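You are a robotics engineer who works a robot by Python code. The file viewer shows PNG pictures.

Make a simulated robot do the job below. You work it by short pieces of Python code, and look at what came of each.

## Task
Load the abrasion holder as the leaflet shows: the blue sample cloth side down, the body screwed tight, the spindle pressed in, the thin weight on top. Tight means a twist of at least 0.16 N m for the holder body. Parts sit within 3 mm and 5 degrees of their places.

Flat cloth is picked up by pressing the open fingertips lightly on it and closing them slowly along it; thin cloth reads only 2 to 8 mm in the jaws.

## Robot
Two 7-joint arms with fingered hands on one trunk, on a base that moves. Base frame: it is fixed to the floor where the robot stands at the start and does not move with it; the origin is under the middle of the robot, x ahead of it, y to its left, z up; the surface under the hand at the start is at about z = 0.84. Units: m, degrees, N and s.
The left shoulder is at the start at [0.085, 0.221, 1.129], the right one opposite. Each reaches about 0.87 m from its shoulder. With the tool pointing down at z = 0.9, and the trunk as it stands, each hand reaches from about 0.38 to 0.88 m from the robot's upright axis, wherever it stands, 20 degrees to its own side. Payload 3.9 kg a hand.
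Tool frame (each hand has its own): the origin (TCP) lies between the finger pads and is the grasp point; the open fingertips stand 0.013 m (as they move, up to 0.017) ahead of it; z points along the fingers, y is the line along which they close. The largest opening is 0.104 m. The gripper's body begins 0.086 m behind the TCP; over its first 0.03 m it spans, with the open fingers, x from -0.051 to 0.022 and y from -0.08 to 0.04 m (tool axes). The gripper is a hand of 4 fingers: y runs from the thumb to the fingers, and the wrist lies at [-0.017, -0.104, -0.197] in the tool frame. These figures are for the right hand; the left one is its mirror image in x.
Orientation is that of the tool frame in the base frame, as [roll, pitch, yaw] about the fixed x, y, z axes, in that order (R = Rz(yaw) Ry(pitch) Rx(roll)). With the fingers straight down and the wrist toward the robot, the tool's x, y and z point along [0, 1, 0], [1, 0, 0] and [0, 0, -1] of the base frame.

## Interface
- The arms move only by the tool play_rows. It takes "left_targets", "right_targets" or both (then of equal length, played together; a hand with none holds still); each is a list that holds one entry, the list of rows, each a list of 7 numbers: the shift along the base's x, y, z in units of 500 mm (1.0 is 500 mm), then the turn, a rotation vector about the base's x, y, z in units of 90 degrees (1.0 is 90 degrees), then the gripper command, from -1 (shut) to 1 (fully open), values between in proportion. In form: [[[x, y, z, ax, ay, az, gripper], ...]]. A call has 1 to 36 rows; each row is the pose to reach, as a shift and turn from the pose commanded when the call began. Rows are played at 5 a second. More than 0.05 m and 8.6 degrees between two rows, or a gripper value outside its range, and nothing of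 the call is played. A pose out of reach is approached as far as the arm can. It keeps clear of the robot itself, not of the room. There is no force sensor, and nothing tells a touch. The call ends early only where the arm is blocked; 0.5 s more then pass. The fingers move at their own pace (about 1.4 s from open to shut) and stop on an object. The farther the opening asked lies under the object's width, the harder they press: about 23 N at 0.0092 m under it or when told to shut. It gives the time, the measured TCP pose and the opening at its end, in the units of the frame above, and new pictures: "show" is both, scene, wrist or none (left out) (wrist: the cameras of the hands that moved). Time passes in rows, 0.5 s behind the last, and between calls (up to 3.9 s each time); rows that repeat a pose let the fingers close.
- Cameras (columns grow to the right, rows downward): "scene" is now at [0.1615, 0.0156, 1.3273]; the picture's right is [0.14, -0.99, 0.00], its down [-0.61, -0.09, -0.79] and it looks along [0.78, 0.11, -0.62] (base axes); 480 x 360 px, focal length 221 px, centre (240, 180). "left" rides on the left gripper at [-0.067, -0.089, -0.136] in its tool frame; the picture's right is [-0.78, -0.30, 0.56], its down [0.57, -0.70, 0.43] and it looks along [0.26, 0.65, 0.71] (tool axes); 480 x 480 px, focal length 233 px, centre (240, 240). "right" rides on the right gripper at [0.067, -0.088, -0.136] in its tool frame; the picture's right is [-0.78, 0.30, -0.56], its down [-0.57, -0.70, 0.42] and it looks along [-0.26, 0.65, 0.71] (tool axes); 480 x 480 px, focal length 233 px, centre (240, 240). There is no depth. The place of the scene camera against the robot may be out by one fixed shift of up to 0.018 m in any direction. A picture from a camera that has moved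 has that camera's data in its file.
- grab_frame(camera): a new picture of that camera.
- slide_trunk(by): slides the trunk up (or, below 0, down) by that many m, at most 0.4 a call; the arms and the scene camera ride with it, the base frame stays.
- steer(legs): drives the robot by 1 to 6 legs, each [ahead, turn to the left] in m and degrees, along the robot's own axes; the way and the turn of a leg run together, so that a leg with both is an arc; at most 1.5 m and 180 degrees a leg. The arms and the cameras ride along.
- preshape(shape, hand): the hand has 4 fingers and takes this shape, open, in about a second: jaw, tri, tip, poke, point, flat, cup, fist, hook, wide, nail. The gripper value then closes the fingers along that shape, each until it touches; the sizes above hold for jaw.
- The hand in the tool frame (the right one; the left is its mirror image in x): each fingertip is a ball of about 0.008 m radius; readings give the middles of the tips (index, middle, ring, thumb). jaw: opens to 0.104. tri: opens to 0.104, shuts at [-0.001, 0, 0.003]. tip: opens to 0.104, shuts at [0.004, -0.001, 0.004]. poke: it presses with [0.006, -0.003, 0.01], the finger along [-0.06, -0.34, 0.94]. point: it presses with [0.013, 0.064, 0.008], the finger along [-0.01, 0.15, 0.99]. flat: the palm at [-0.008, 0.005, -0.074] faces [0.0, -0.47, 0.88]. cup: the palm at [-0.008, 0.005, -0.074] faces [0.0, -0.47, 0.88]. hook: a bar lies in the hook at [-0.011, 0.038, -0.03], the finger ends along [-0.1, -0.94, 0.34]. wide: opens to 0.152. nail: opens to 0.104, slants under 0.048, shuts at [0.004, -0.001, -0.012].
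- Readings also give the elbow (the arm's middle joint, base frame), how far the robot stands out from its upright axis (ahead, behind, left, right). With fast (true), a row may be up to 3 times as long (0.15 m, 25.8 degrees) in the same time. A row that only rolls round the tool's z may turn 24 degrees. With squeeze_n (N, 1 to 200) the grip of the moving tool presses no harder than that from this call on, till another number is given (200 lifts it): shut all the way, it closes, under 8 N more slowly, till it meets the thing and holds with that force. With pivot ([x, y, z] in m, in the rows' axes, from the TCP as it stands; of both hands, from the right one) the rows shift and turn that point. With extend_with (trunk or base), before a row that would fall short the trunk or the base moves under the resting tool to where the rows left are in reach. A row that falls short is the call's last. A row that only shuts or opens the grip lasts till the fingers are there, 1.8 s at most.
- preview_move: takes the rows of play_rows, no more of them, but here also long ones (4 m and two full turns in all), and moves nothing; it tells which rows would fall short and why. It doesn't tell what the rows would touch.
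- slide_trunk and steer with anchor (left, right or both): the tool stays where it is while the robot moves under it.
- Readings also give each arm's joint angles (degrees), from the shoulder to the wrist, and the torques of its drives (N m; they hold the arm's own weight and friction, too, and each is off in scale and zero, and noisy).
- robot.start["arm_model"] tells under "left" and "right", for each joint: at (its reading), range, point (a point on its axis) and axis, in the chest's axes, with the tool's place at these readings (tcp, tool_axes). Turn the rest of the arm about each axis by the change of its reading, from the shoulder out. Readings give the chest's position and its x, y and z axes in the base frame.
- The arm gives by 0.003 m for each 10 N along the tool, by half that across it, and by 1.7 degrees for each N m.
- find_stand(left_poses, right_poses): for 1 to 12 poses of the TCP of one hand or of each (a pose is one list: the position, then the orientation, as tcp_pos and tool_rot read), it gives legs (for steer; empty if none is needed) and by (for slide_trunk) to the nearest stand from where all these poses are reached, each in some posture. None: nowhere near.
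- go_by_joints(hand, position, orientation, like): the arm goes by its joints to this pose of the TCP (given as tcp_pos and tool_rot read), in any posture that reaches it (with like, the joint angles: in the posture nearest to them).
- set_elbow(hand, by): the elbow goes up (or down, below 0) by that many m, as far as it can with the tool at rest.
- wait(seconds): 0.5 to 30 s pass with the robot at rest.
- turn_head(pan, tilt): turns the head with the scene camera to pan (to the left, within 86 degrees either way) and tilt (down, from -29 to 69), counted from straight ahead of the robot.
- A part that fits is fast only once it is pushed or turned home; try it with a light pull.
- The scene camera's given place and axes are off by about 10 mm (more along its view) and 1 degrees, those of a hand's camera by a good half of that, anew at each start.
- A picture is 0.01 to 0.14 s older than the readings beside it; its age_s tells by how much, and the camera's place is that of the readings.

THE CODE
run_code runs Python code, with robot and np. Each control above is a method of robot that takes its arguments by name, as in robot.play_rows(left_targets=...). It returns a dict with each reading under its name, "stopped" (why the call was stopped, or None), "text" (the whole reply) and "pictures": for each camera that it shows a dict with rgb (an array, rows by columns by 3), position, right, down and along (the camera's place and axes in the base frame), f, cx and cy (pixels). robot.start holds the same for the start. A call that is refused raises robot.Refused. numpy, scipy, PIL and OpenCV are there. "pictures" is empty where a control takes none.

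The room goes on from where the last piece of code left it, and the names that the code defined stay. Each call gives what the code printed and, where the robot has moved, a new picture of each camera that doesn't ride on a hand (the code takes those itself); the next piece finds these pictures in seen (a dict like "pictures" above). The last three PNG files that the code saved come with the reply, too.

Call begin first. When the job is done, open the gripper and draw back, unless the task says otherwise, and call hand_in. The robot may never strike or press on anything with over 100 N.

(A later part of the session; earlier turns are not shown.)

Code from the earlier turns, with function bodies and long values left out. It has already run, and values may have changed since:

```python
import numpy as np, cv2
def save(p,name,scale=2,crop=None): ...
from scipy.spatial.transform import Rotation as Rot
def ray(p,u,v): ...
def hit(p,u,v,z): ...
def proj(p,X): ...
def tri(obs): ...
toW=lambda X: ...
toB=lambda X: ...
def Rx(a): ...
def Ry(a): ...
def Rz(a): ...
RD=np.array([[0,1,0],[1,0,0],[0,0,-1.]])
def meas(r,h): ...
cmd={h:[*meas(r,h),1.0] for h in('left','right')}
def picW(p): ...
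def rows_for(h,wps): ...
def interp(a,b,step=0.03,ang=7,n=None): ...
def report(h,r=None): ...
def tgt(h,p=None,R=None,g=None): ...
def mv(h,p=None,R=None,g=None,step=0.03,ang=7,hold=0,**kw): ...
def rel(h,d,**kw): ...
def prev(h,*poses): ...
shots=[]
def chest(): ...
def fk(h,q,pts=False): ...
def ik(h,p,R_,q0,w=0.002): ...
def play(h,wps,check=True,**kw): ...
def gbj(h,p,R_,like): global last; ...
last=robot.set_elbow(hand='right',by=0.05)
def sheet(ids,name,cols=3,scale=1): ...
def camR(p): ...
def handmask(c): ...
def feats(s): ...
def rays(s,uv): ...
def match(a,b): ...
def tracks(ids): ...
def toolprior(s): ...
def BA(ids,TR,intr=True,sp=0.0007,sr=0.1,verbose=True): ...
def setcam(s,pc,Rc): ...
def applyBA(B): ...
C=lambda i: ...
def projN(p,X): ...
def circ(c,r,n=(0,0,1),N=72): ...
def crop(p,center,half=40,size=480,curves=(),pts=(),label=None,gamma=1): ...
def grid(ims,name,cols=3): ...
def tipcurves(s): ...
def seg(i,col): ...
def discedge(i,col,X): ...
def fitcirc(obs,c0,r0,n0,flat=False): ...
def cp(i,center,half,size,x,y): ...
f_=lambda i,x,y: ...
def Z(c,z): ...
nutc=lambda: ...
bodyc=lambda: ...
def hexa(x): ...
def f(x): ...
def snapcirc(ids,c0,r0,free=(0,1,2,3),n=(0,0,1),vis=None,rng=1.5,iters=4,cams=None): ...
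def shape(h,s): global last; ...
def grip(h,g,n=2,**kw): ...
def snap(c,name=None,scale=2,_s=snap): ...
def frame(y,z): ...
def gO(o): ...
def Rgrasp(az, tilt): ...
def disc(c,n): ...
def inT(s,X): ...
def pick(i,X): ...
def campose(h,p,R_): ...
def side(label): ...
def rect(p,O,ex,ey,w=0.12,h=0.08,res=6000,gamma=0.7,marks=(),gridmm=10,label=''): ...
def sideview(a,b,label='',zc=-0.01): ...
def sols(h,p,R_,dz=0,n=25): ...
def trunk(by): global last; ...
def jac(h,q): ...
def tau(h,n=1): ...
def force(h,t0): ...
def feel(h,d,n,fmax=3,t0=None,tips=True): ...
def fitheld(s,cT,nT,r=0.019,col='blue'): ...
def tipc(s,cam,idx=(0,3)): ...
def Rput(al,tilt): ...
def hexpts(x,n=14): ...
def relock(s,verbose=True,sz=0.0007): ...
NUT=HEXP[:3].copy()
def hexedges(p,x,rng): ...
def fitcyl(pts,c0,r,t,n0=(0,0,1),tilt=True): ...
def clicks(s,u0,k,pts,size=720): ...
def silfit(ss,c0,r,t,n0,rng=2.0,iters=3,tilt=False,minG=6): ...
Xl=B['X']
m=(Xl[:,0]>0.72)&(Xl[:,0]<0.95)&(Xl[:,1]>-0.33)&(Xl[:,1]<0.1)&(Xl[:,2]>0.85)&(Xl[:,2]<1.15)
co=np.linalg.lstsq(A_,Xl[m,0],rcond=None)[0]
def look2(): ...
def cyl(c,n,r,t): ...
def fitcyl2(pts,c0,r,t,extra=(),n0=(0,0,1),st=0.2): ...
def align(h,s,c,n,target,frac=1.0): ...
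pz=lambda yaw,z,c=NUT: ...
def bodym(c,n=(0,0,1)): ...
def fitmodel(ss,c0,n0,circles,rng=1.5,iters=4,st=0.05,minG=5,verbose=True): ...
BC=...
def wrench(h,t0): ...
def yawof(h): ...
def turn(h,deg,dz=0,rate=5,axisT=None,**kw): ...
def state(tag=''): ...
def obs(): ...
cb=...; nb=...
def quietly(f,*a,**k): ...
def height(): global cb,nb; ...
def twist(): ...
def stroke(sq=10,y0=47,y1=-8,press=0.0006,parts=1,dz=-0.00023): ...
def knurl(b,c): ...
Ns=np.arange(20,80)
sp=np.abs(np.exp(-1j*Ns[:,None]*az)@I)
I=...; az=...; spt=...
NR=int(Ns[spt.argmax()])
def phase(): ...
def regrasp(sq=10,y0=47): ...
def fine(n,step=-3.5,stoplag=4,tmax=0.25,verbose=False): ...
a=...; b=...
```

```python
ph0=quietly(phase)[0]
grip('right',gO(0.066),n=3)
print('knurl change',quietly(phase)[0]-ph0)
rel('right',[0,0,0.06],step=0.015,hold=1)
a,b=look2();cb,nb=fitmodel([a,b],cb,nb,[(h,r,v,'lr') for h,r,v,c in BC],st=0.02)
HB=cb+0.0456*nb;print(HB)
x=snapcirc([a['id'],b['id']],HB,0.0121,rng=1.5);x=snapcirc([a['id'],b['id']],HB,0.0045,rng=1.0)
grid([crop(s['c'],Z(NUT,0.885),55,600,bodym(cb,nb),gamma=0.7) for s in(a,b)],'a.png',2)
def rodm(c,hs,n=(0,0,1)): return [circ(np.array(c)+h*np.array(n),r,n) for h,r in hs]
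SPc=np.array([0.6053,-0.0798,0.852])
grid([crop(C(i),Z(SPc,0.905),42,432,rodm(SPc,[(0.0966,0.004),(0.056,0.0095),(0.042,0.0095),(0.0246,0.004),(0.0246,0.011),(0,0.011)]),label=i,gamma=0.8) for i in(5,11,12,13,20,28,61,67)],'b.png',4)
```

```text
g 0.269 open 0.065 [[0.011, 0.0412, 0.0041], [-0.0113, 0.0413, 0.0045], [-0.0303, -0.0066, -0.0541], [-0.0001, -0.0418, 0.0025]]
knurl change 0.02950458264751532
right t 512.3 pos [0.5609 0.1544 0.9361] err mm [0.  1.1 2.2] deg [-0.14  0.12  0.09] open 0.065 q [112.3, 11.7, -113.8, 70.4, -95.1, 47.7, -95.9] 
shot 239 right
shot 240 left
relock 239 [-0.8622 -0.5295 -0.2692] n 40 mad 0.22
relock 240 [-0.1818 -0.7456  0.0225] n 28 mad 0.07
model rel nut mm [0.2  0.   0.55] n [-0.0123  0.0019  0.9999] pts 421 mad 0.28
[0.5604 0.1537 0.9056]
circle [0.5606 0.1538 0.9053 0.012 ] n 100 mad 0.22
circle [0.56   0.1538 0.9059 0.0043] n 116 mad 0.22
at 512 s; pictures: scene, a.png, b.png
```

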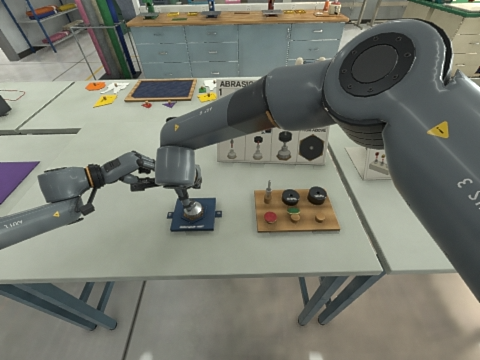

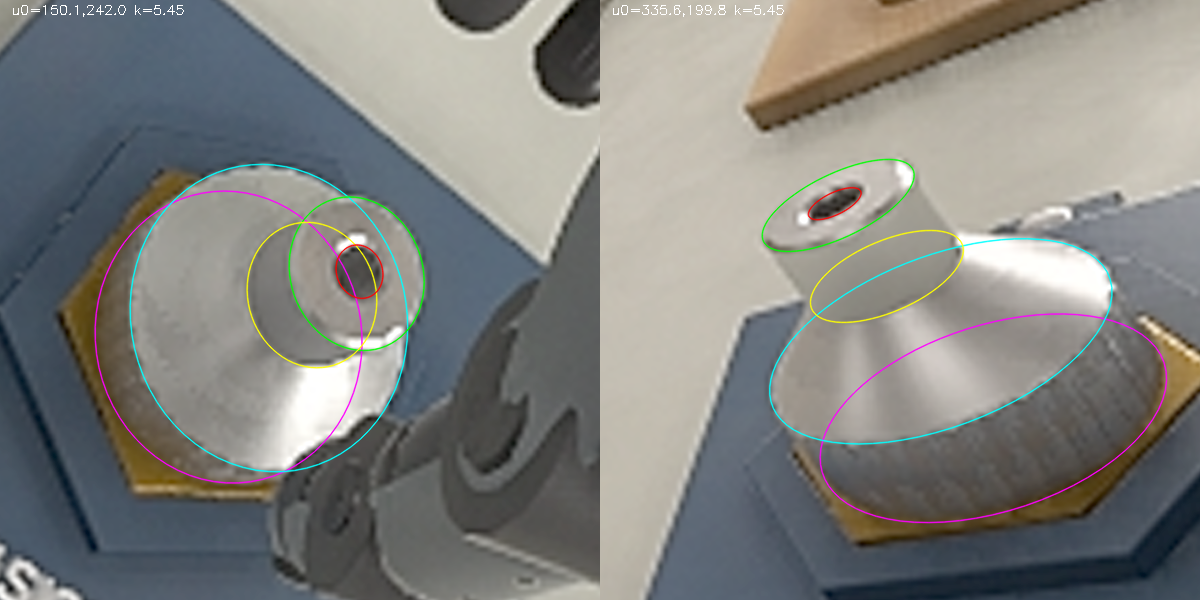

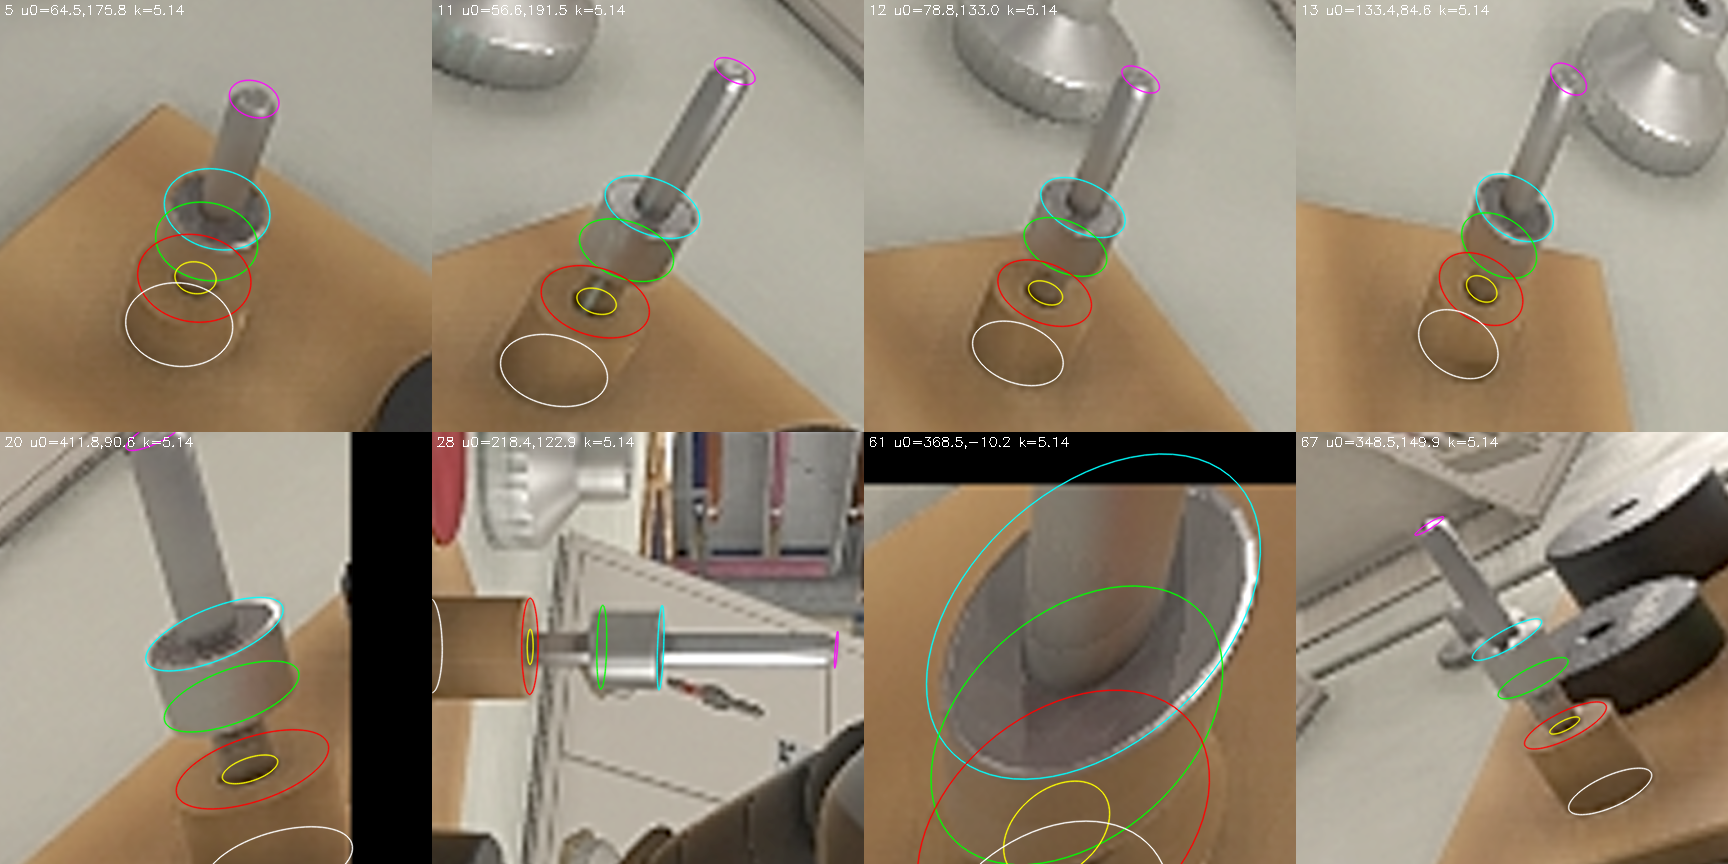

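```python
HB=np.array([0.5605,0.1538,0.9055])
cS=np.array([-0.001,0.0008,0.0036])
Rs=Rz(10)@RD
ps=lambda z:Z(SPc,z)-Rs@cS
mv('right',[0.565,0.13,1.0],Rs,g=gO(0.036))
mv('right',ps(0.985),Rs,hold=1);sa=snap('right')
mv('right',ps(0.935),Rs,step=0.015,hold=1);sb=snap('right')
for s in(sa,sb):
    print((s['tool'][0]-s['cmd'][0])*1000);snapcirc([s['id']],Z(SPc,0.908),0.009,free=(0,1),rng=2)
SM=[(0.0966,0.004),(0.056,0.009),(0.040,0.009),(0.0246,0.004),(0.0246,0.011),(0,0.011)]
grid([crop(s['c'],Z(SPc,0.91),80,560,rodm(SPc,SM),gamma=0.8) for s in(sa,sb)],'a.png',2);print(last['right_fingertips'])
```

```text
right t 513.4 pos [0.5666 0.1318 1.0019] err mm [1.6 1.8 1.9] deg [-0.21  0.06  0.2 ] open 0.0391 q [118.1, 21.9, -112.2, 78.5, -91.0, 46.5, -103.3] 
right t 515.6 pos [ 0.6025 -0.078   0.9894] err mm [-1.9  1.   0.8] deg [-0.23  0.16  0.1 ] open 0.0358 q [115.0, 52.7, -122.4, 95.0, -96.5, 34.0, -117.1] 
shot 241 right
right t 516.8 pos [ 0.6043 -0.0781  0.9399] err mm [-0.   0.8  1.3] deg [-0.23  0.16  0.1 ] open 0.0358 q [110.6, 47.8, -124.0, 92.4, -103.6, 30.7, -109.3] 
shot 242 right
[-1.7539  0.7288  1.3648]
circle [ 0.6047 -0.0799  0.908   0.009 ] n 52 mad 0.4
[1.2186 0.8847 1.6222]
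circle [ 0.6065 -0.0802  0.908   0.009 ] n 54 mad 0.42
[[0.0091, 0.0263, 0.0041], [-0.0109, 0.0256, 0.0043], [-0.0303, -0.0066, -0.0541], [0.0008, -0.0265, 0.002]]
at 517 s; pictures: scene, a.png
```

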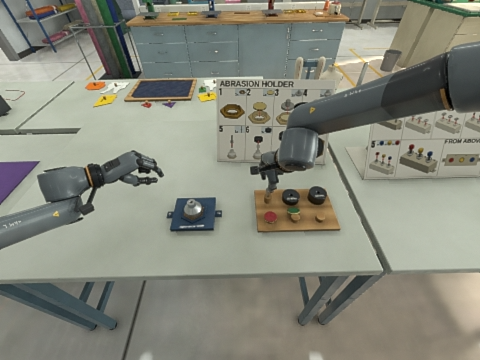

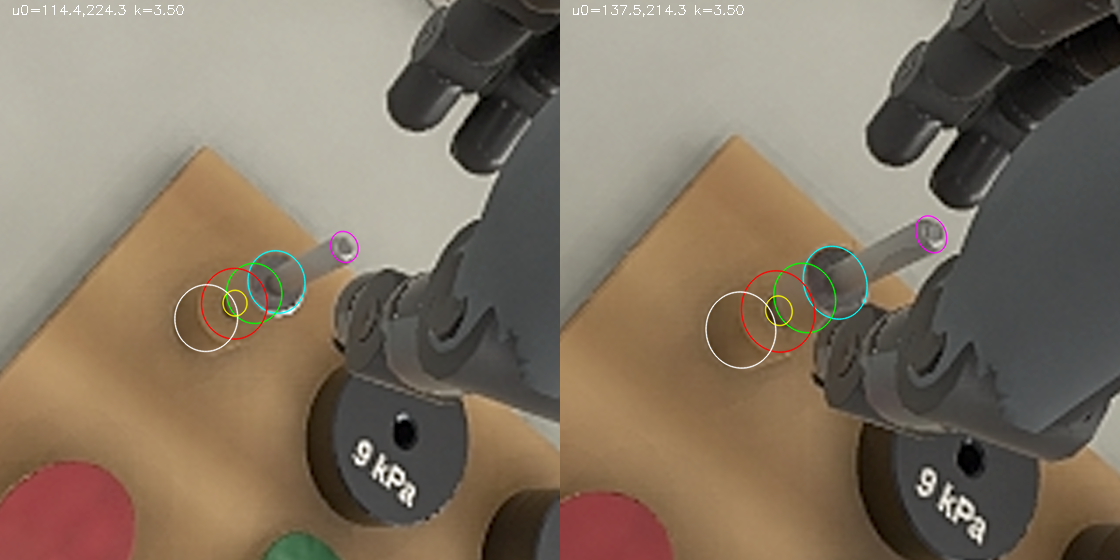

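```python
cS=np.array([-0.001,0.0013,0.0036])
mv('right',ps(0.901)-[0,0.001,0.0012],Rs,step=0.01,hold=1);s0=snap('right')
x=snapcirc([s0['id']],Z(SPc,0.908),0.009,free=(0,1),rng=2);print(inT(s0,Z(x,0.901)),(s0['tool'][0]-s0['cmd'][0])*1000)
grip('right',gO(0.024));t0=tau('right')
grip('right',-1,n=2,squeeze_n=12);s1=snap('right');print(force('right',t0))
t0=feel('right',[0,0,0.004],3,fmax=4)
grid([crop(s['c'],Z(SPc,0.905),65,560,rodm(SPc,SM),gamma=0.7) for s in(s0,s1)],'a.png',2)
```

```text
right t 517.9 pos [ 0.6045 -0.0795  0.9056] err mm [0.7 0.6 2.2] deg [-0.23  0.16  0.1 ] open 0.0358 q [106.9, 45.0, -124.2, 90.6, -109.7, 29.6, -103.7] 
shot 243 right
circle [ 0.6057 -0.0801  0.908   0.009 ] n 52 mad 0.24
[-0.0008  0.0013  0.0048] [0.4765 0.5819 2.3689]
g -0.538 open 0.0218 [[0.0081, 0.0189, 0.004], [-0.0117, 0.0193, 0.0032], [-0.0303, -0.0066, -0.0541], [0.0005, -0.0201, 0.0027]]
g -1 open 0.0081 [[0.0073, 0.0131, 0.0034], [-0.0121, 0.0125, 0.0043], [-0.0307, -0.0056, -0.0612], [0.0004, -0.0131, 0.0034]]
shot 244 right
[ 0.1802 -0.0302 -0.3056]
cmd [ 0.6038 -0.08    0.9074] err [-0.6  1.3  1. ] F [-0. -0. -0.] dtau [0. 0. 0. 0. 0. 0. 0.] [  7.3  13.1   3.4   0.4 -13.1   3.4]
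cmd [ 0.6038 -0.08    0.9114] err [-0.1  0.8  1. ] F [-0.8 -0.5  0.7] dtau [-0.14 -0.07 -0.09 -0.59  0.14 -0.1  -0.05] [  7.3  13.1   3.4   0.4 -13.1   3.4]
cmd [ 0.6038 -0.08    0.9154] err [-0.7  0.5  2.3] F [-0.6 -0.3  0.6] dtau [-0.15 -0.12  0.01 -0.19  0.01 -0.04  0.01] [  7.3  13.1   3.4   0.4 -13.1   3.4]
at 522 s; pictures: scene, a.png
```

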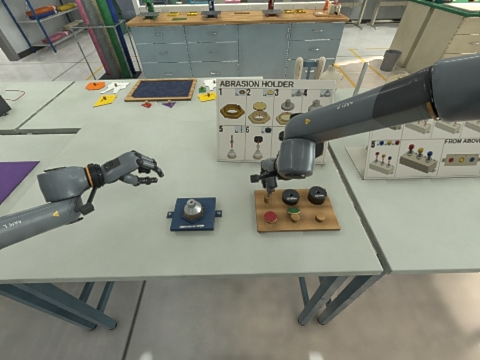

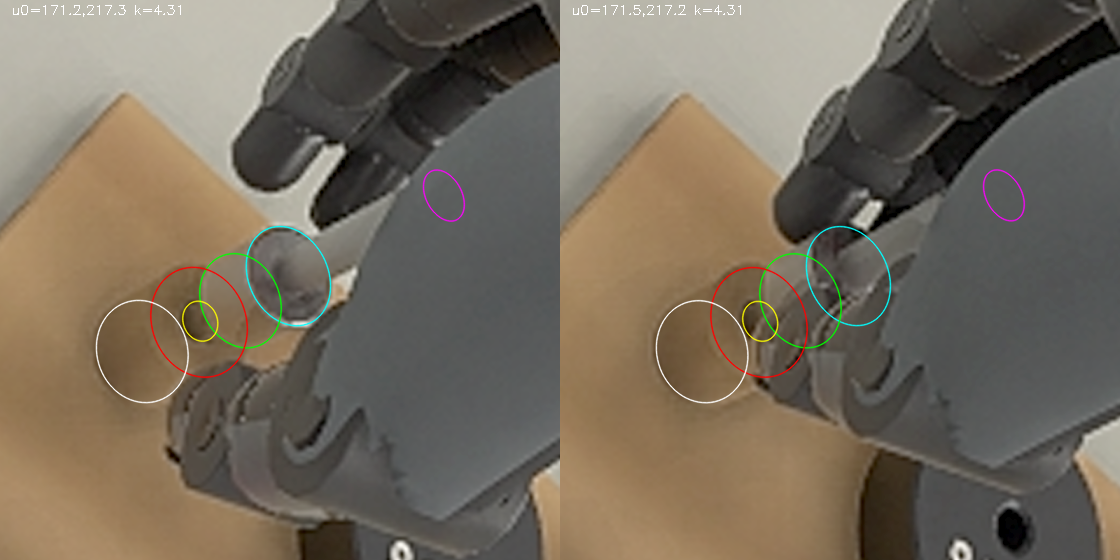

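```python
rel('right',[0,0,0.03],step=0.006)
rel('right',[0,0,0.04],step=0.012)
Rs2=Rz(20)@RD
mv('right',Z(HB,0.975)-Rs2@cS,Rs2,step=0.02,ang=5,hold=1)
a,b=look2();pt,Rt=a['tool'];cc=pt+Rt@cS
SM2=[(0.0476,0.004),(0.007,0.009),(-0.009,0.009),(-0.049,0.004)]
grid([crop(s['c'],Z(HB,0.945),85,720,rodm(cc,SM2)+[circ(HB,0.0042)],gamma=0.7) for s in(a,b)],'a.png',2)
print(last['right_fingertips'])
```

```text
right t 523.8 pos [ 0.6042 -0.0789  0.9465] err mm [0.4 1.1 1.1] deg [-0.21  0.06  0.1 ] open 0.0081 q [111.3, 48.4, -124.1, 92.9, -102.9, 31.0, -110.1] 
right t 525.0 pos [ 0.6029 -0.0808  0.9872] err mm [-0.9 -0.8  1.8] deg [-0.21  0.06  0.1 ] open 0.0081 q [114.6, 52.3, -122.7, 94.9, -97.3, 33.5, -116.3] 
right t 528.1 pos [0.5599 0.1544 0.9782] err mm [ 0.9  0.2 -0.4] deg [ 0.1  -0.28 -0.1 ] open 0.0084 q [114.3, 20.1, -110.9, 76.7, -93.1, 41.1, -110.9] 
shot 245 right
shot 246 left
relock 245 [-0.3348 -0.2722  0.0235] n 36 mad 0.13
relock 246 [ 0.5756 -1.3773  0.0624] n 27 mad 0.16
[[0.0073, 0.0131, 0.0034], [-0.0121, 0.0125, 0.0043], [-0.0301, -0.0037, -0.0639], [0.0004, -0.0131, 0.0034]]
at 528 s; pictures: scene, a.png
```

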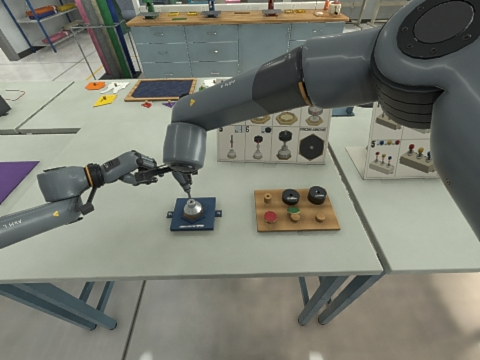

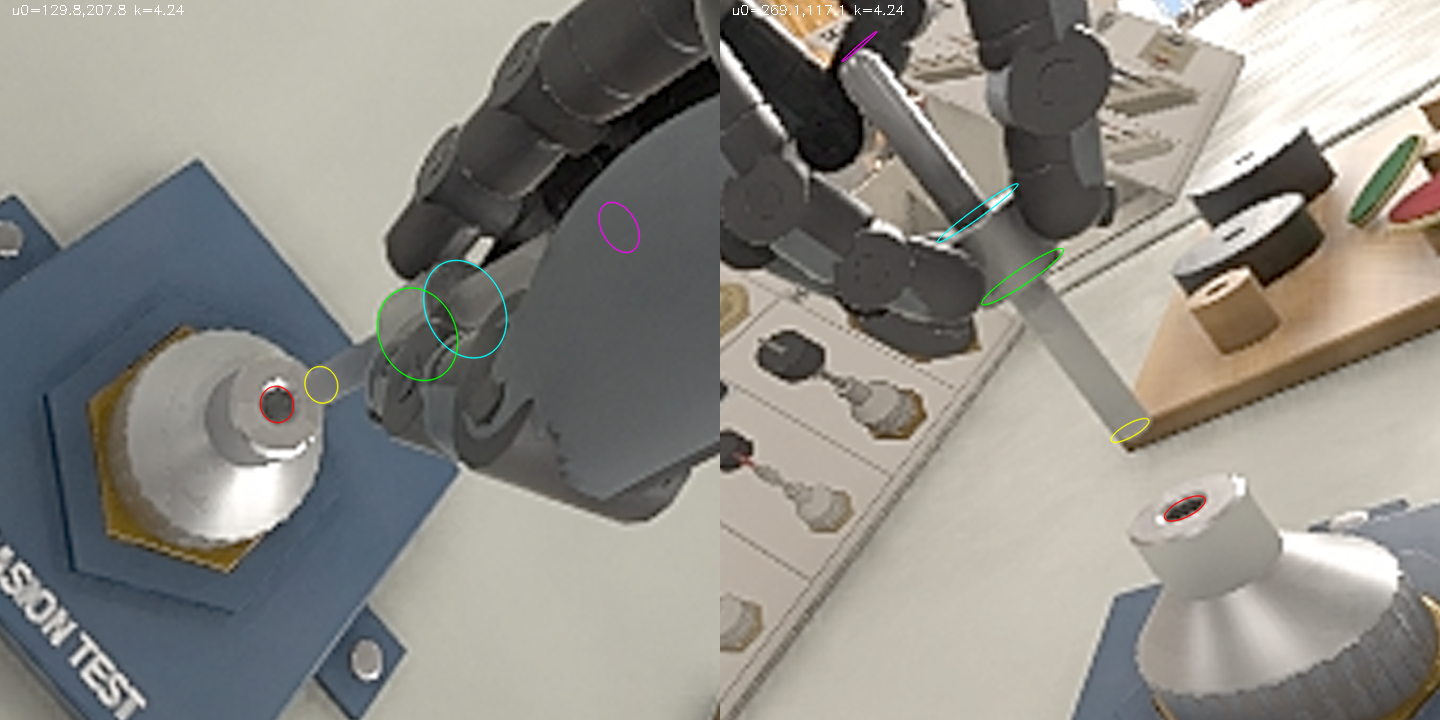

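```python
def vplane(s,O,zc,w=0.04,h=0.09,res=9000,lines=(-0.004,0.004),gamma=0.7):
    d=(O-s['c']['position'])*[1,1,0];d/=np.linalg.norm(d);ex=np.cross(d,[0,0,1.])
    im=rect(s['c'],Z(O,zc),ex,np.array([0,0,-1.]),w,h,res,gamma,gridmm=0,label=f"{s['id']} ex={np.round(ex[:2],2)}")
    for l in lines:
        x=int(round((l+w/2)*res-0.5))
        for y in range(0,im.shape[0],12): im[y:y+3,x]=(255,0,0)
    for z in np.arange(0.85,1.05,0.01):
        y=int((zc-z+h/2)*res)
        if 0<y<im.shape[0]: cv2.putText(im,'-%.2f'%z,(0,y+4),0,0.4,(0,255,255),1)
    return im,ex
def prof(s,O,z0,z1,r=0.004,rng=0.003):
    d=(O-s['c']['position'])*[1,1,0];d/=np.linalg.norm(d);ex=np.cross(d,[0,0,1.]);xs=np.arange(-r-rng-.001,r+rng+.001,0.00005);zs=np.linspace(z0,z1,12)
    X=Z(O,0)+xs[None,:,None]*ex+zs[:,None,None]*np.array([0,0,1.]);uv=projN(s['c'],X.reshape(-1,3)).reshape(len(zs),-1,2).astype(np.float32)-0.5
    I=cv2.remap(s['rgb'].astype(np.float32),uv[...,0],uv[...,1],cv2.INTER_CUBIC);G=np.linalg.norm(I[:,16:]-I[:,:-16],axis=2).mean(0);xm=xs[8:-8]
    e=[xm[m][G[m].argmax()] for m in(np.abs(xm+r)<rng,np.abs(xm-r)<rng)]
    return ex,np.round(np.array([(e[0]+e[1])/2,e[1]-e[0]])*1000,2)
grid([vplane(s,HB,0.94)[0] for s in(a,b)],'a.png',2)
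print('R',prof(a,HB,0.932,0.942),prof(a,HB,0.942,0.950),prof(a,HB,0.897,0.904,0.012,0.002))
print('L',prof(b,HB,0.930,0.938),prof(b,HB,0.950,0.960),prof(b,HB,0.995,1.015),prof(b,HB,0.895,0.902,0.012,0.002))
```

```text
R (array([-0.2568, -0.9665,  0.    ]), array([0.97, 8.25])) (array([-0.2568, -0.9665,  0.    ]), array([1.02, 8.35])) (array([-0.2568, -0.9665,  0.    ]), array([-1.4, 24. ]))
L (array([-0.9116, -0.411 ,  0.    ]), array([0.5, 7.7])) (array([-0.9116, -0.411 ,  0.    ]), array([-0.13,  7.45])) (array([-0.9116, -0.411 ,  0.    ]), array([-2.25,  6.8 ])) (array([-0.9116, -0.411 ,  0.    ]), array([-0.35, 23.8 ]))
at 528 s; pictures: a.png
```

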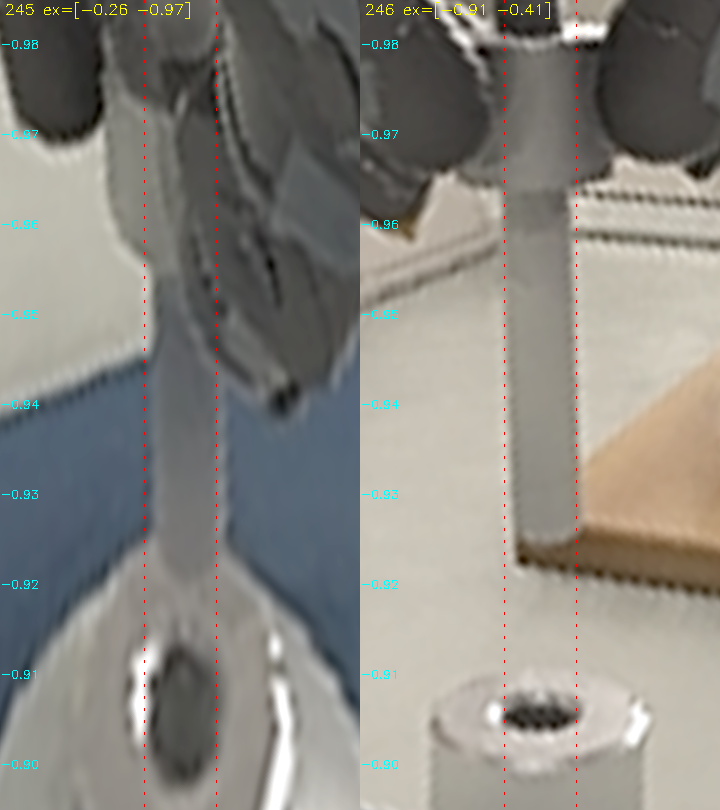

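```python
tipW=np.array([HB[0]-0.00075,HB[1]-0.00052,0.9248])
p_,R_=align('right',a,tipW,np.array([0.034,0.001,1]),Z(HB,0.9095))
mv('right',p_,R_,step=0.005,hold=1)
a,b=look2()
grid([vplane(s,HB,0.935)[0] for s in(a,b)],'a.png',2)
print('R',prof(a,HB,0.920,0.927),prof(a,HB,0.927,0.934))
print('L',prof(b,HB,0.913,0.921),prof(b,HB,0.935,0.945),prof(b,HB,0.975,0.995),prof(b,HB,0.895,0.902,0.012,0.002))
for s in(a,b): snapcirc([s['id']],HB,0.012,free=(0,1),rng=1.5)
```

```text
right t 529.4 pos [0.5583 0.1546 0.9647] err mm [ 0.4 -0.1  1.4] deg [-0.17  0.21  0.01] open 0.0088 q [114.5, 18.3, -112.4, 77.2, -97.0, 40.0, -105.9] 
shot 247 right
shot 248 left
relock 247 [-0.1891  0.5934 -0.0485] n 35 mad 0.11
relock 248 [ 0.3958 -1.1188  0.0418] n 28 mad 0.14
R (array([-0.2607, -0.9654,  0.    ]), array([-0.78,  8.35])) (array([-0.2607, -0.9654,  0.    ]), array([-0.83,  8.25]))
L (array([-0.9115, -0.4112,  0.    ]), array([-0.45,  7.8 ])) (array([-0.9115, -0.4112,  0.    ]), array([-0.48,  7.75])) (array([-0.9115, -0.4112,  0.    ]), array([-0.8,  7.1])) (array([-0.9115, -0.4112,  0.    ]), array([-0.25, 23.8 ]))
circle [0.5607 0.1537 0.9055 0.012 ] n 46 mad 0.23
circle [0.5604 0.1543 0.9055 0.012 ] n 51 mad 0.25
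at 529 s; pictures: scene, a.png
```

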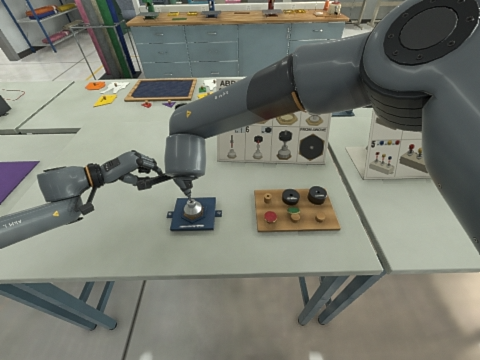

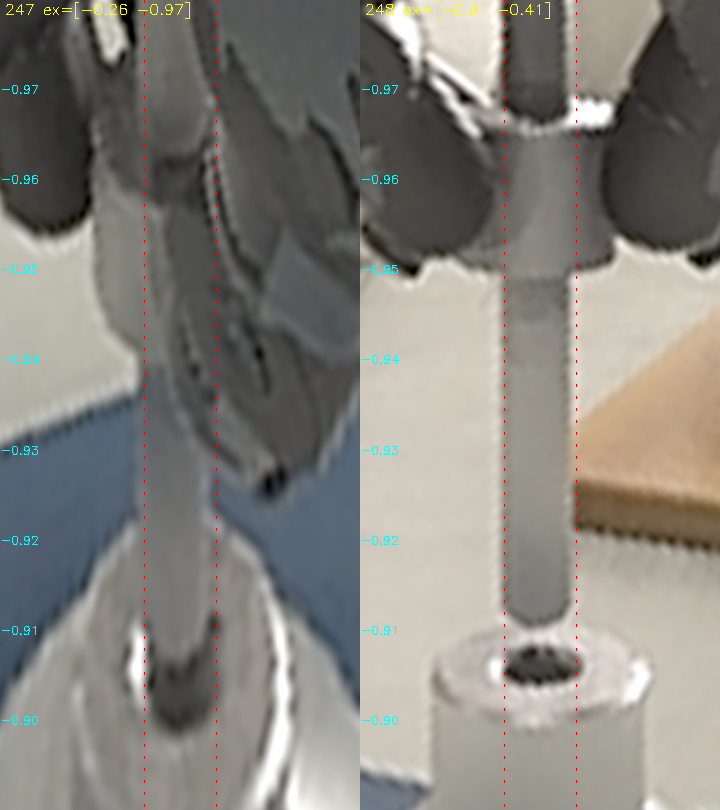

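```python
rel('right',[0,-0.0008,-0.003],hold=1)
a,b=look2()
grid([vplane(s,HB,0.93,h=0.07)[0] for s in(a,b)],'a.png',2)
print('R',prof(a,HB,0.919,0.926))
print('L',prof(b,HB,0.912,0.920),prof(b,HB,0.932,0.942),prof(b,HB,0.895,0.902,0.012,0.002))
```

```text
right t 529.9 pos [0.5582 0.155  0.961 ] err mm [0.3 1.1 0.7] deg [-0.17  0.21  0.01] open 0.0088 q [114.3, 18.2, -112.6, 77.2, -97.3, 39.8, -105.7] 
shot 249 right
shot 250 left
relock 249 [ 0.2884 -0.642   0.0591] n 37 mad 0.21
relock 250 [ 0.4063 -1.1327  0.0469] n 26 mad 0.11
R (array([-0.2548, -0.967 ,  0.    ]), array([-0.08,  8.35]))
L (array([-0.9115, -0.4112,  0.    ]), array([-0.3,  7.7])) (array([-0.9115, -0.4112,  0.    ]), array([-0.35,  7.7 ])) (array([-0.9115, -0.4112,  0.    ]), array([-0.2, 23.8]))
at 530 s; pictures: scene, a.png
```

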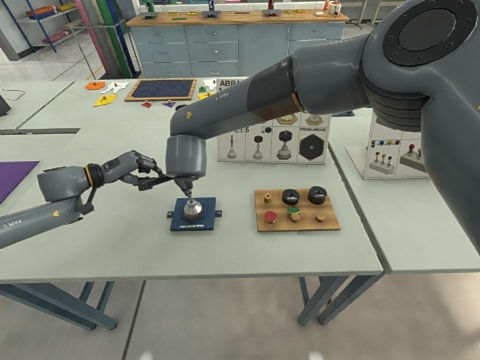

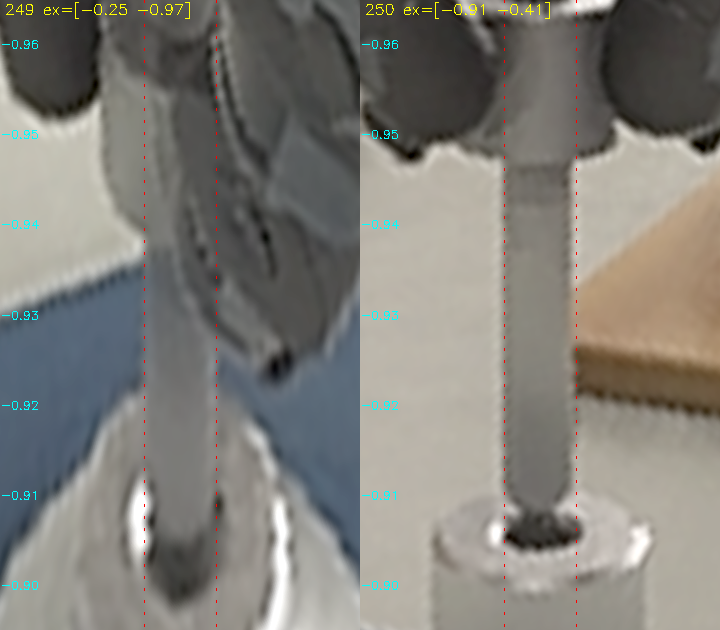

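```python
rel('right',[-0.0002,-0.0001,-0.001],quiet=True)
t0=feel('right',[0,0,-0.0012],20,fmax=4)
a,b=look2()
grid([vplane(s,HB,0.93,h=0.08)[0] for s in(a,b)],'a.png',2)
```

```text
cmd [0.5577 0.1539 0.9581] err [1.9 2.  1.3] F [-0. -0. -0.] dtau [0. 0. 0. 0. 0. 0. 0.] [  7.3  13.1   3.4   0.4 -13.1   3.4]
cmd [0.5577 0.1539 0.9569] err [0.9 1.6 1.4] F [-0.2 -0.2  1.1] dtau [-0.59 -0.17 -0.11  0.07  0.01  0.01 -0.07] [  7.3  13.1   3.4   0.4 -13.1   3.4]
cmd [0.5577 0.1539 0.9557] err [-0.4  2.3  1.7] F [0.5 0.2 0.1] dtau [-0.38 -0.2   0.14 -0.06  0.14  0.07 -0.07] [  7.3  13.1   3.4   0.4 -13.1   3.4]
cmd [0.5577 0.1539 0.9545] err [1.6 1.8 1.5] F [0.1 0.  0.2] dtau [-0.11 -0.14 -0.03  0.14  0.01  0.01 -0.02] [  7.3  13.1   3.4   0.4 -13.1   3.4]
cmd [0.5577 0.1539 0.9533] err [0.5 1.  0.5] F [ 0.4 -0.1  0.5] dtau [-0.3  -0.34 -0.01  0.3   0.07 -0.01  0.  ] [  7.3  13.1   3.4   0.4 -13.1   3.4]
cmd [0.5577 0.1539 0.9521] err [0.4 1.  1.8] F [ 0.2 -0.3  0.6] dtau [-0.41 -0.3   0.09  0.06  0.1  -0.04 -0.05] [  7.3  13.1   3.4   0.4 -13.1   3.4]
cmd [0.5577 0.1539 0.9509] err [-1.1  1.1  0.4] F [ 1.1  0.1 -0. ] dtau [-0.09 -0.25 -0.01  0.8   0.11 -0.07  0.01] [  7.3  13.1   3.4   0.4 -13.1   3.4]
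cmd [0.5577 0.1539 0.9497] err [0.1 1.  2.5] F [0.7 0.1 0.7] dtau [-0.62 -0.45  0.02  0.17  0.18  0.06 -0.06] [  7.3  13.1   3.4   0.4 -13.1   3.4]
cmd [0.5577 0.1539 0.9485] err [1.8 1.2 2.5] F [0.4 0.  0.4] dtau [-0.34 -0.24 -0.03  0.2   0.11  0.   -0.04] [  7.3  13.1   3.4   0.4 -13.1   3.4]
cmd [0.5577 0.1539 0.9473] err [-0.2  1.1  1.4] F [1.3 0.2 0.3] dtau [-0.32 -0.58  0.01  0.82  0.15  0.01  0.  ] [  7.3  13.1   3.4   0.4 -13.1   3.4]
cmd [0.5577 0.1539 0.9461] err [-0.2  1.5  0. ] F [ 1.6  0.6 -0.7] dtau [ 0.01 -0.23  0.16  0.62  0.19  0.01 -0.04] [  7.7  11.9   4.    0.4 -13.1   3.4]
cmd [0.5577 0.1539 0.9449] err [-0.4  1.3  0.7] F [ 0.9  0.6 -0.2] dtau [-0.29 -0.3   0.24 -0.05  0.14  0.16 -0.06] [  7.7  11.9   4.   -0.5 -13.6   2.6]
cmd [0.5577 0.1539 0.9437] err [-0.2  1.4  1.6] F [ 0.6  0.5 -0.4] dtau [ 0.39 -0.08 -0.42  0.65 -0.03  0.   -0.02] [  7.7  11.9   4.   -0.4 -14.3   2.9]
cmd [0.5577 0.1539 0.9425] err [-0.4  1.1  1.9] F [-0.  -0.1  0.7] dtau [-0.4  -0.16 -0.17 -0.08  0.09  0.01 -0.06] [  7.7  11.9   4.   -0.4 -14.3   2.9]
cmd [0.5577 0.1539 0.9413] err [-0.3 -0.4  1.9] F [ 1.7  0.9 -0.1] dtau [ 0.08 -0.73 -0.36  0.99  0.12  0.11 -0.01] [  7.7  11.9   4.   -0.4 -14.3   2.9]
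cmd [0.5577 0.1539 0.9401] err [-0.5  1.1  2.3] F [ 1.4 -1.1  3.3] dtau [-2.12 -1.37  0.15  1.27  0.44 -0.2  -0.02] [  7.7  11.9   4.    0.9 -12.9   3. ]
cmd [0.5577 0.1539 0.9389] err [-0.3  0.9  3.4] F [ 0.8 -0.6  5.1] dtau [-2.92 -1.02 -0.95  1.92  0.34 -0.15 -0.06] [  7.7  11.9   4.    0.9 -12.9   3. ]
shot 251 right
shot 252 left
relock 251 [ 0.2905 -0.103   0.0204] n 37 mad 0.15
relock 252 [ 0.1216 -1.638   0.0483] n 22 mad 0.12
at 540 s; pictures: scene, a.png
```

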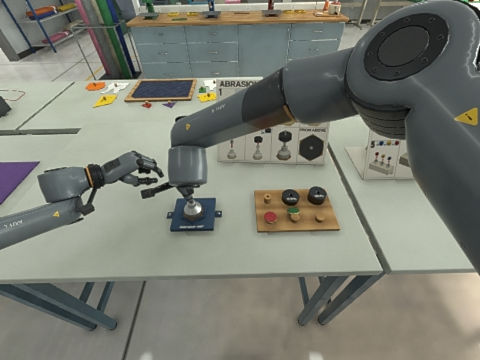

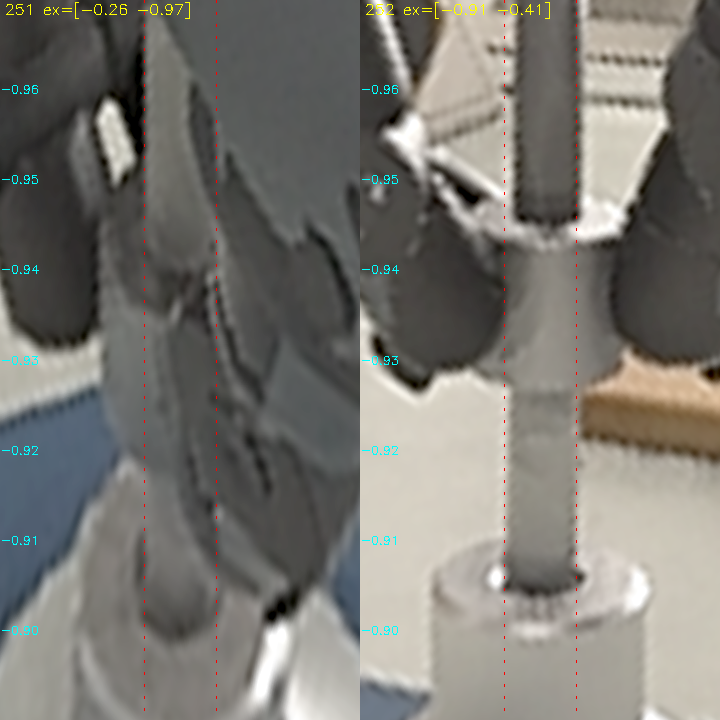

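```python
mm=m&(np.abs(Xl[:,0]-(co[0]+co[1]*Xl[:,1]+co[2]*(Xl[:,2]-0.84)))<0.01)
P_=Xl[mm];c_=P_.mean(0)
for it in range(3):
    nL=np.linalg.svd(P_-c_)[2][2];r_=np.abs((P_-c_)@nL);P_=P_[r_<max(0.0015,2*np.median(r_))];c_=P_.mean(0)
nL*=-np.sign(nL[0]);exL=np.cross([0,0,1],nL);exL/=np.linalg.norm(exL);eyL=np.cross(exL,nL);print(nL,exL,eyL,c_)
O_=c_+exL*((-0.165-c_[1])/exL[1]);O_=O_+eyL*((0.905-O_[2])/eyL[2])
grid([rect(C(i),O_,exL,eyL,0.09,0.12,6000,0.8,gridmm=0,label=i) for i in(10,14,18)],'a.png',3)
O2=c_+exL*((0.0-c_[1])/exL[1]);O2=O2+eyL*((0.905-O2[2])/eyL[2])
grid([rect(C(i),O2,exL,eyL,0.22,0.12,5000,0.8,gridmm=0,label=i) for i in(21,)],'b.png',1)
```

```text
[-0.8641  0.053   0.5005] [-0.0612 -0.9981  0.    ] [-0.4996  0.0307 -0.8657] [ 0.8993 -0.0818  1.0147]
at 540 s; pictures: a.png, b.png
```

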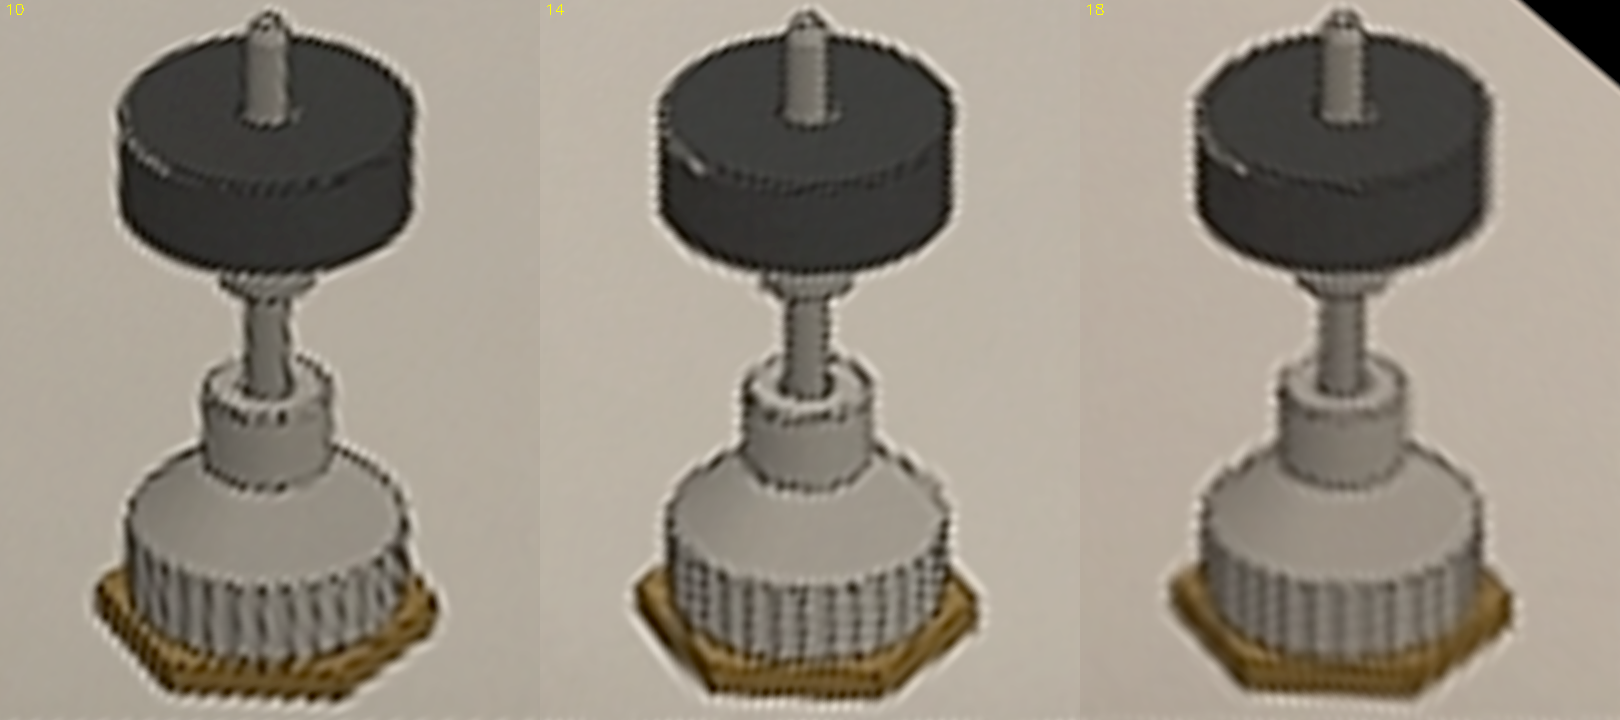

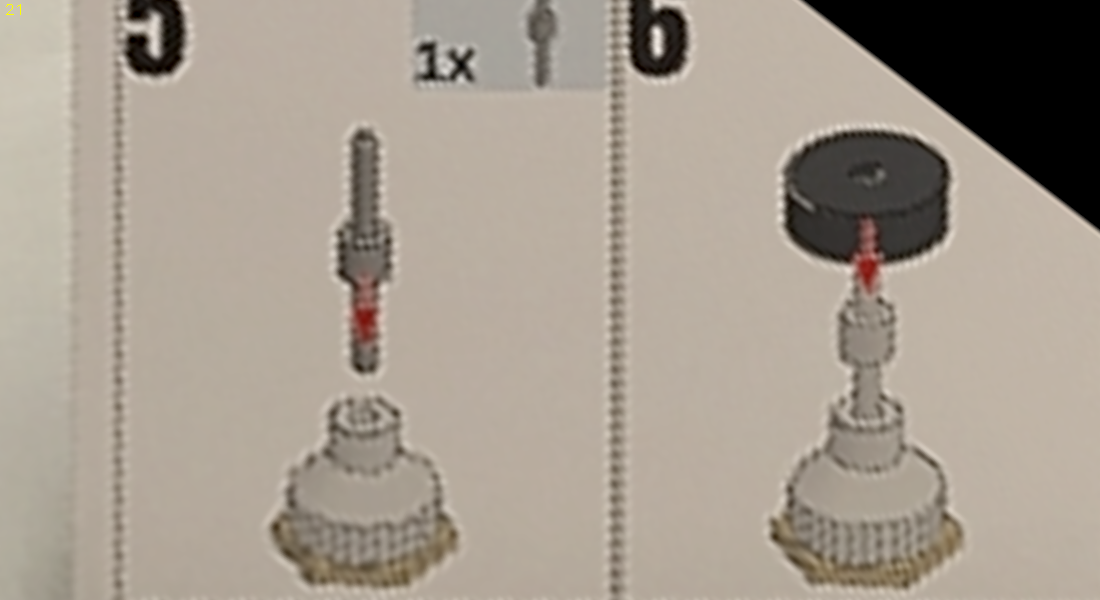

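```python
def zprof(s,z0,z1,x0,x1):
    d=(HB-s['c']['position'])*[1,1,0];d/=np.linalg.norm(d);ex=np.cross(d,[0,0,1.]);zs=np.arange(z0,z1,0.00005);xs=np.linspace(x0,x1,9)
    X=Z(HB,0)+xs[None,:,None]*ex+zs[:,None,None]*np.array([0,0,1.]);uv=projN(s['c'],X.reshape(-1,3)).reshape(len(zs),-1,2).astype(np.float32)-0.5
    I=cv2.remap(s['rgb'].astype(np.float32),uv[...,0],uv[...,1],cv2.INTER_CUBIC);G=np.linalg.norm(I[16:]-I[:-16],axis=2).mean(1);return round(zs[8:-8][G.argmax()],5)
def ob():
    b=quietly(obs);quietly(relock,b,sz=0.0003);return b
def spz():
    b=ob();return zprof(b,0.920,0.936,-0.0075,-0.0055),zprof(b,0.920,0.936,0.006,0.008),b
print(spz()[:2])
grip('right',-1,n=2,squeeze_n=20)
for k in range(8):
    rel('right',[0,0,-0.0008],quiet=True,check=False);F=force('right',t0)
    print(cmd['right'][0][2].round(4),'err',np.round((meas(last,'right')[0]-cmd['right'][0])*1000,1),'F',F.round(1),spz()[:2],np.array(last['right_fingertips'])[[0,1,3],2])
    if F[2]>17: break
b=ob();grid([vplane(shots[252],HB,0.945,h=0.10)[0],vplane(b,HB,0.945,h=0.10)[0]],'a.png',2)
```

```text
(np.float64(0.92795), np.float64(0.92635))
g -1 open 0.0077 [[0.0077, 0.0119, 0.004], [-0.0121, 0.0125, 0.0043], [-0.0309, -0.0042, -0.065], [0.0009, -0.0129, 0.003]]
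0.9381 err [-0.   1.   3.8] F [-0.6 -3.6  9.4] (np.float64(0.9276), np.float64(0.9265)) [0.004  0.0043 0.003 ]
0.9373 err [1.2 0.6 4.4] F [-0.2 -1.8 10.6] (np.float64(0.92755), np.float64(0.928)) [0.004  0.0043 0.003 ]
0.9365 err [1.  0.5 5.2] F [ 2.6 -0.2  8.2] (np.float64(0.9275), np.float64(0.92785)) [0.004  0.0043 0.0025]
0.9357 err [1.2 0.6 5.9] F [ 0.5 -2.9 11.8] (np.float64(0.9273), np.float64(0.928)) [0.004  0.0043 0.0025]
0.9349 err [1.1 0.6 6.6] F [ 2.2 -0.9 12.6] (np.float64(0.9274), np.float64(0.928)) [0.004  0.0043 0.0025]
0.9341 err [1.1 0.6 7.4] F [ 1.9 -1.1 12.6] (np.float64(0.9275), np.float64(0.92795)) [0.004  0.0043 0.0025]
0.9333 err [1.1 0.6 7.9] F [ 1.  -2.1 18.2] (np.float64(0.9274), np.float64(0.9264)) [0.004  0.0043 0.0025]
at 543 s; pictures: scene, a.png
```

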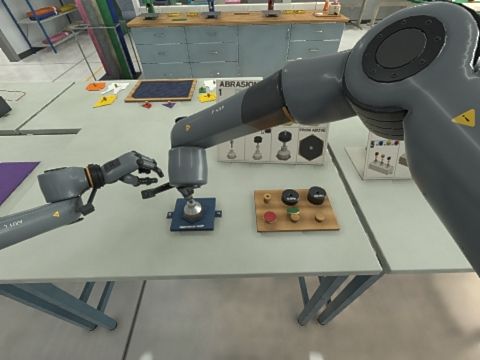

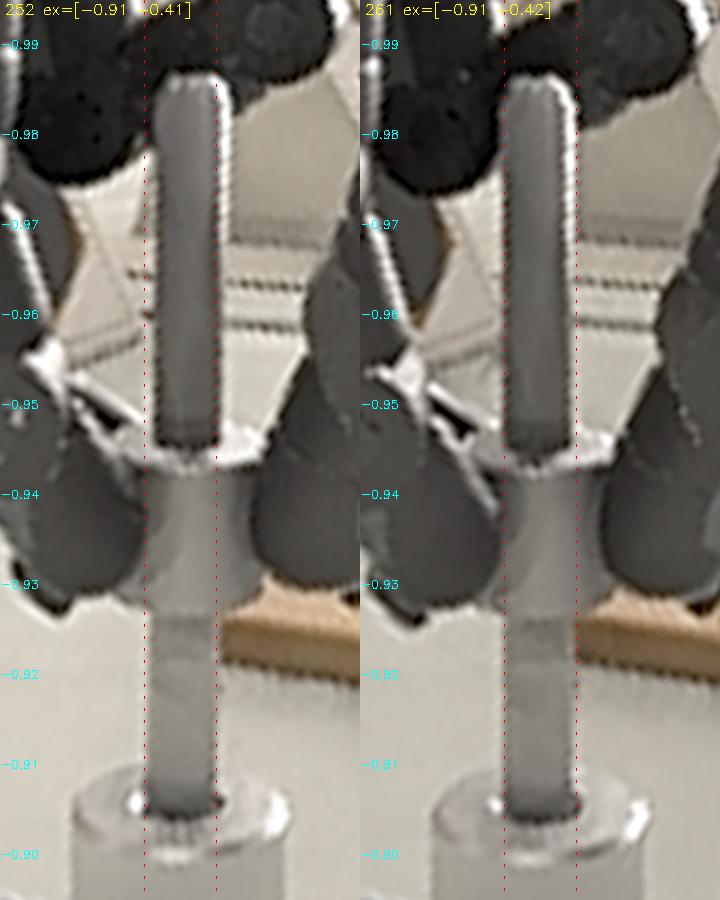

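```python
def ztop(b): return zprof(b,0.980,0.996,-0.0015,0.0015)
def zneck(b): return zprof(b,0.9075,0.916,-0.009,-0.006),zprof(b,0.855,0.865,-0.004,0.004)
b=ob();print(ztop(b),zneck(b))
rel('right',[0,0,0.005],step=0.002,quiet=True)
ims=[]
for k in range(6):
    rel('right',[0,0,0.0008],quiet=True,check=False);F=force('right',t0);b=ob()
    print(cmd['right'][0][2].round(4),'err',np.round((meas(last,'right')[0]-cmd['right'][0])*1000,1),'F',F.round(1),ztop(b),zneck(b))
    ims.append(vplane(b,HB,0.915,w=0.07,h=0.16,res=5000)[0])
    if F[2]<-4.5: break
grid([ims[0],ims[-1]],'a.png',2)
```

```text
0.98645 (np.float64(0.909), np.float64(0.8595))
0.9391 err [1.2 0.5 2.7] F [ 0.7 -0.4  5. ] 0.9863 (np.float64(0.9091), np.float64(0.8595))
0.9399 err [1.3 0.3 2. ] F [1.8 2.2 2.1] 0.9865 (np.float64(0.9094), np.float64(0.85965))
0.9407 err [1.2 0.2 1.2] F [0.8 1.5 3.7] 0.98645 (np.float64(0.90945), np.float64(0.8596))
0.9415 err [1.1 0.2 0.5] F [ 2.1  1.8 -0.2] 0.98645 (np.float64(0.90935), np.float64(0.8596))
0.9423 err [-0.2  0.4  0.4] F [ 0.3  1.1 -1.6] 0.9874 (np.float64(0.9098), np.float64(0.86))
0.9431 err [-0.2  0.4 -0.3] F [ 1.8  2.  -6.2] 0.98775 (np.float64(0.90965), np.float64(0.86))
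at 546 s; pictures: scene, a.png
```

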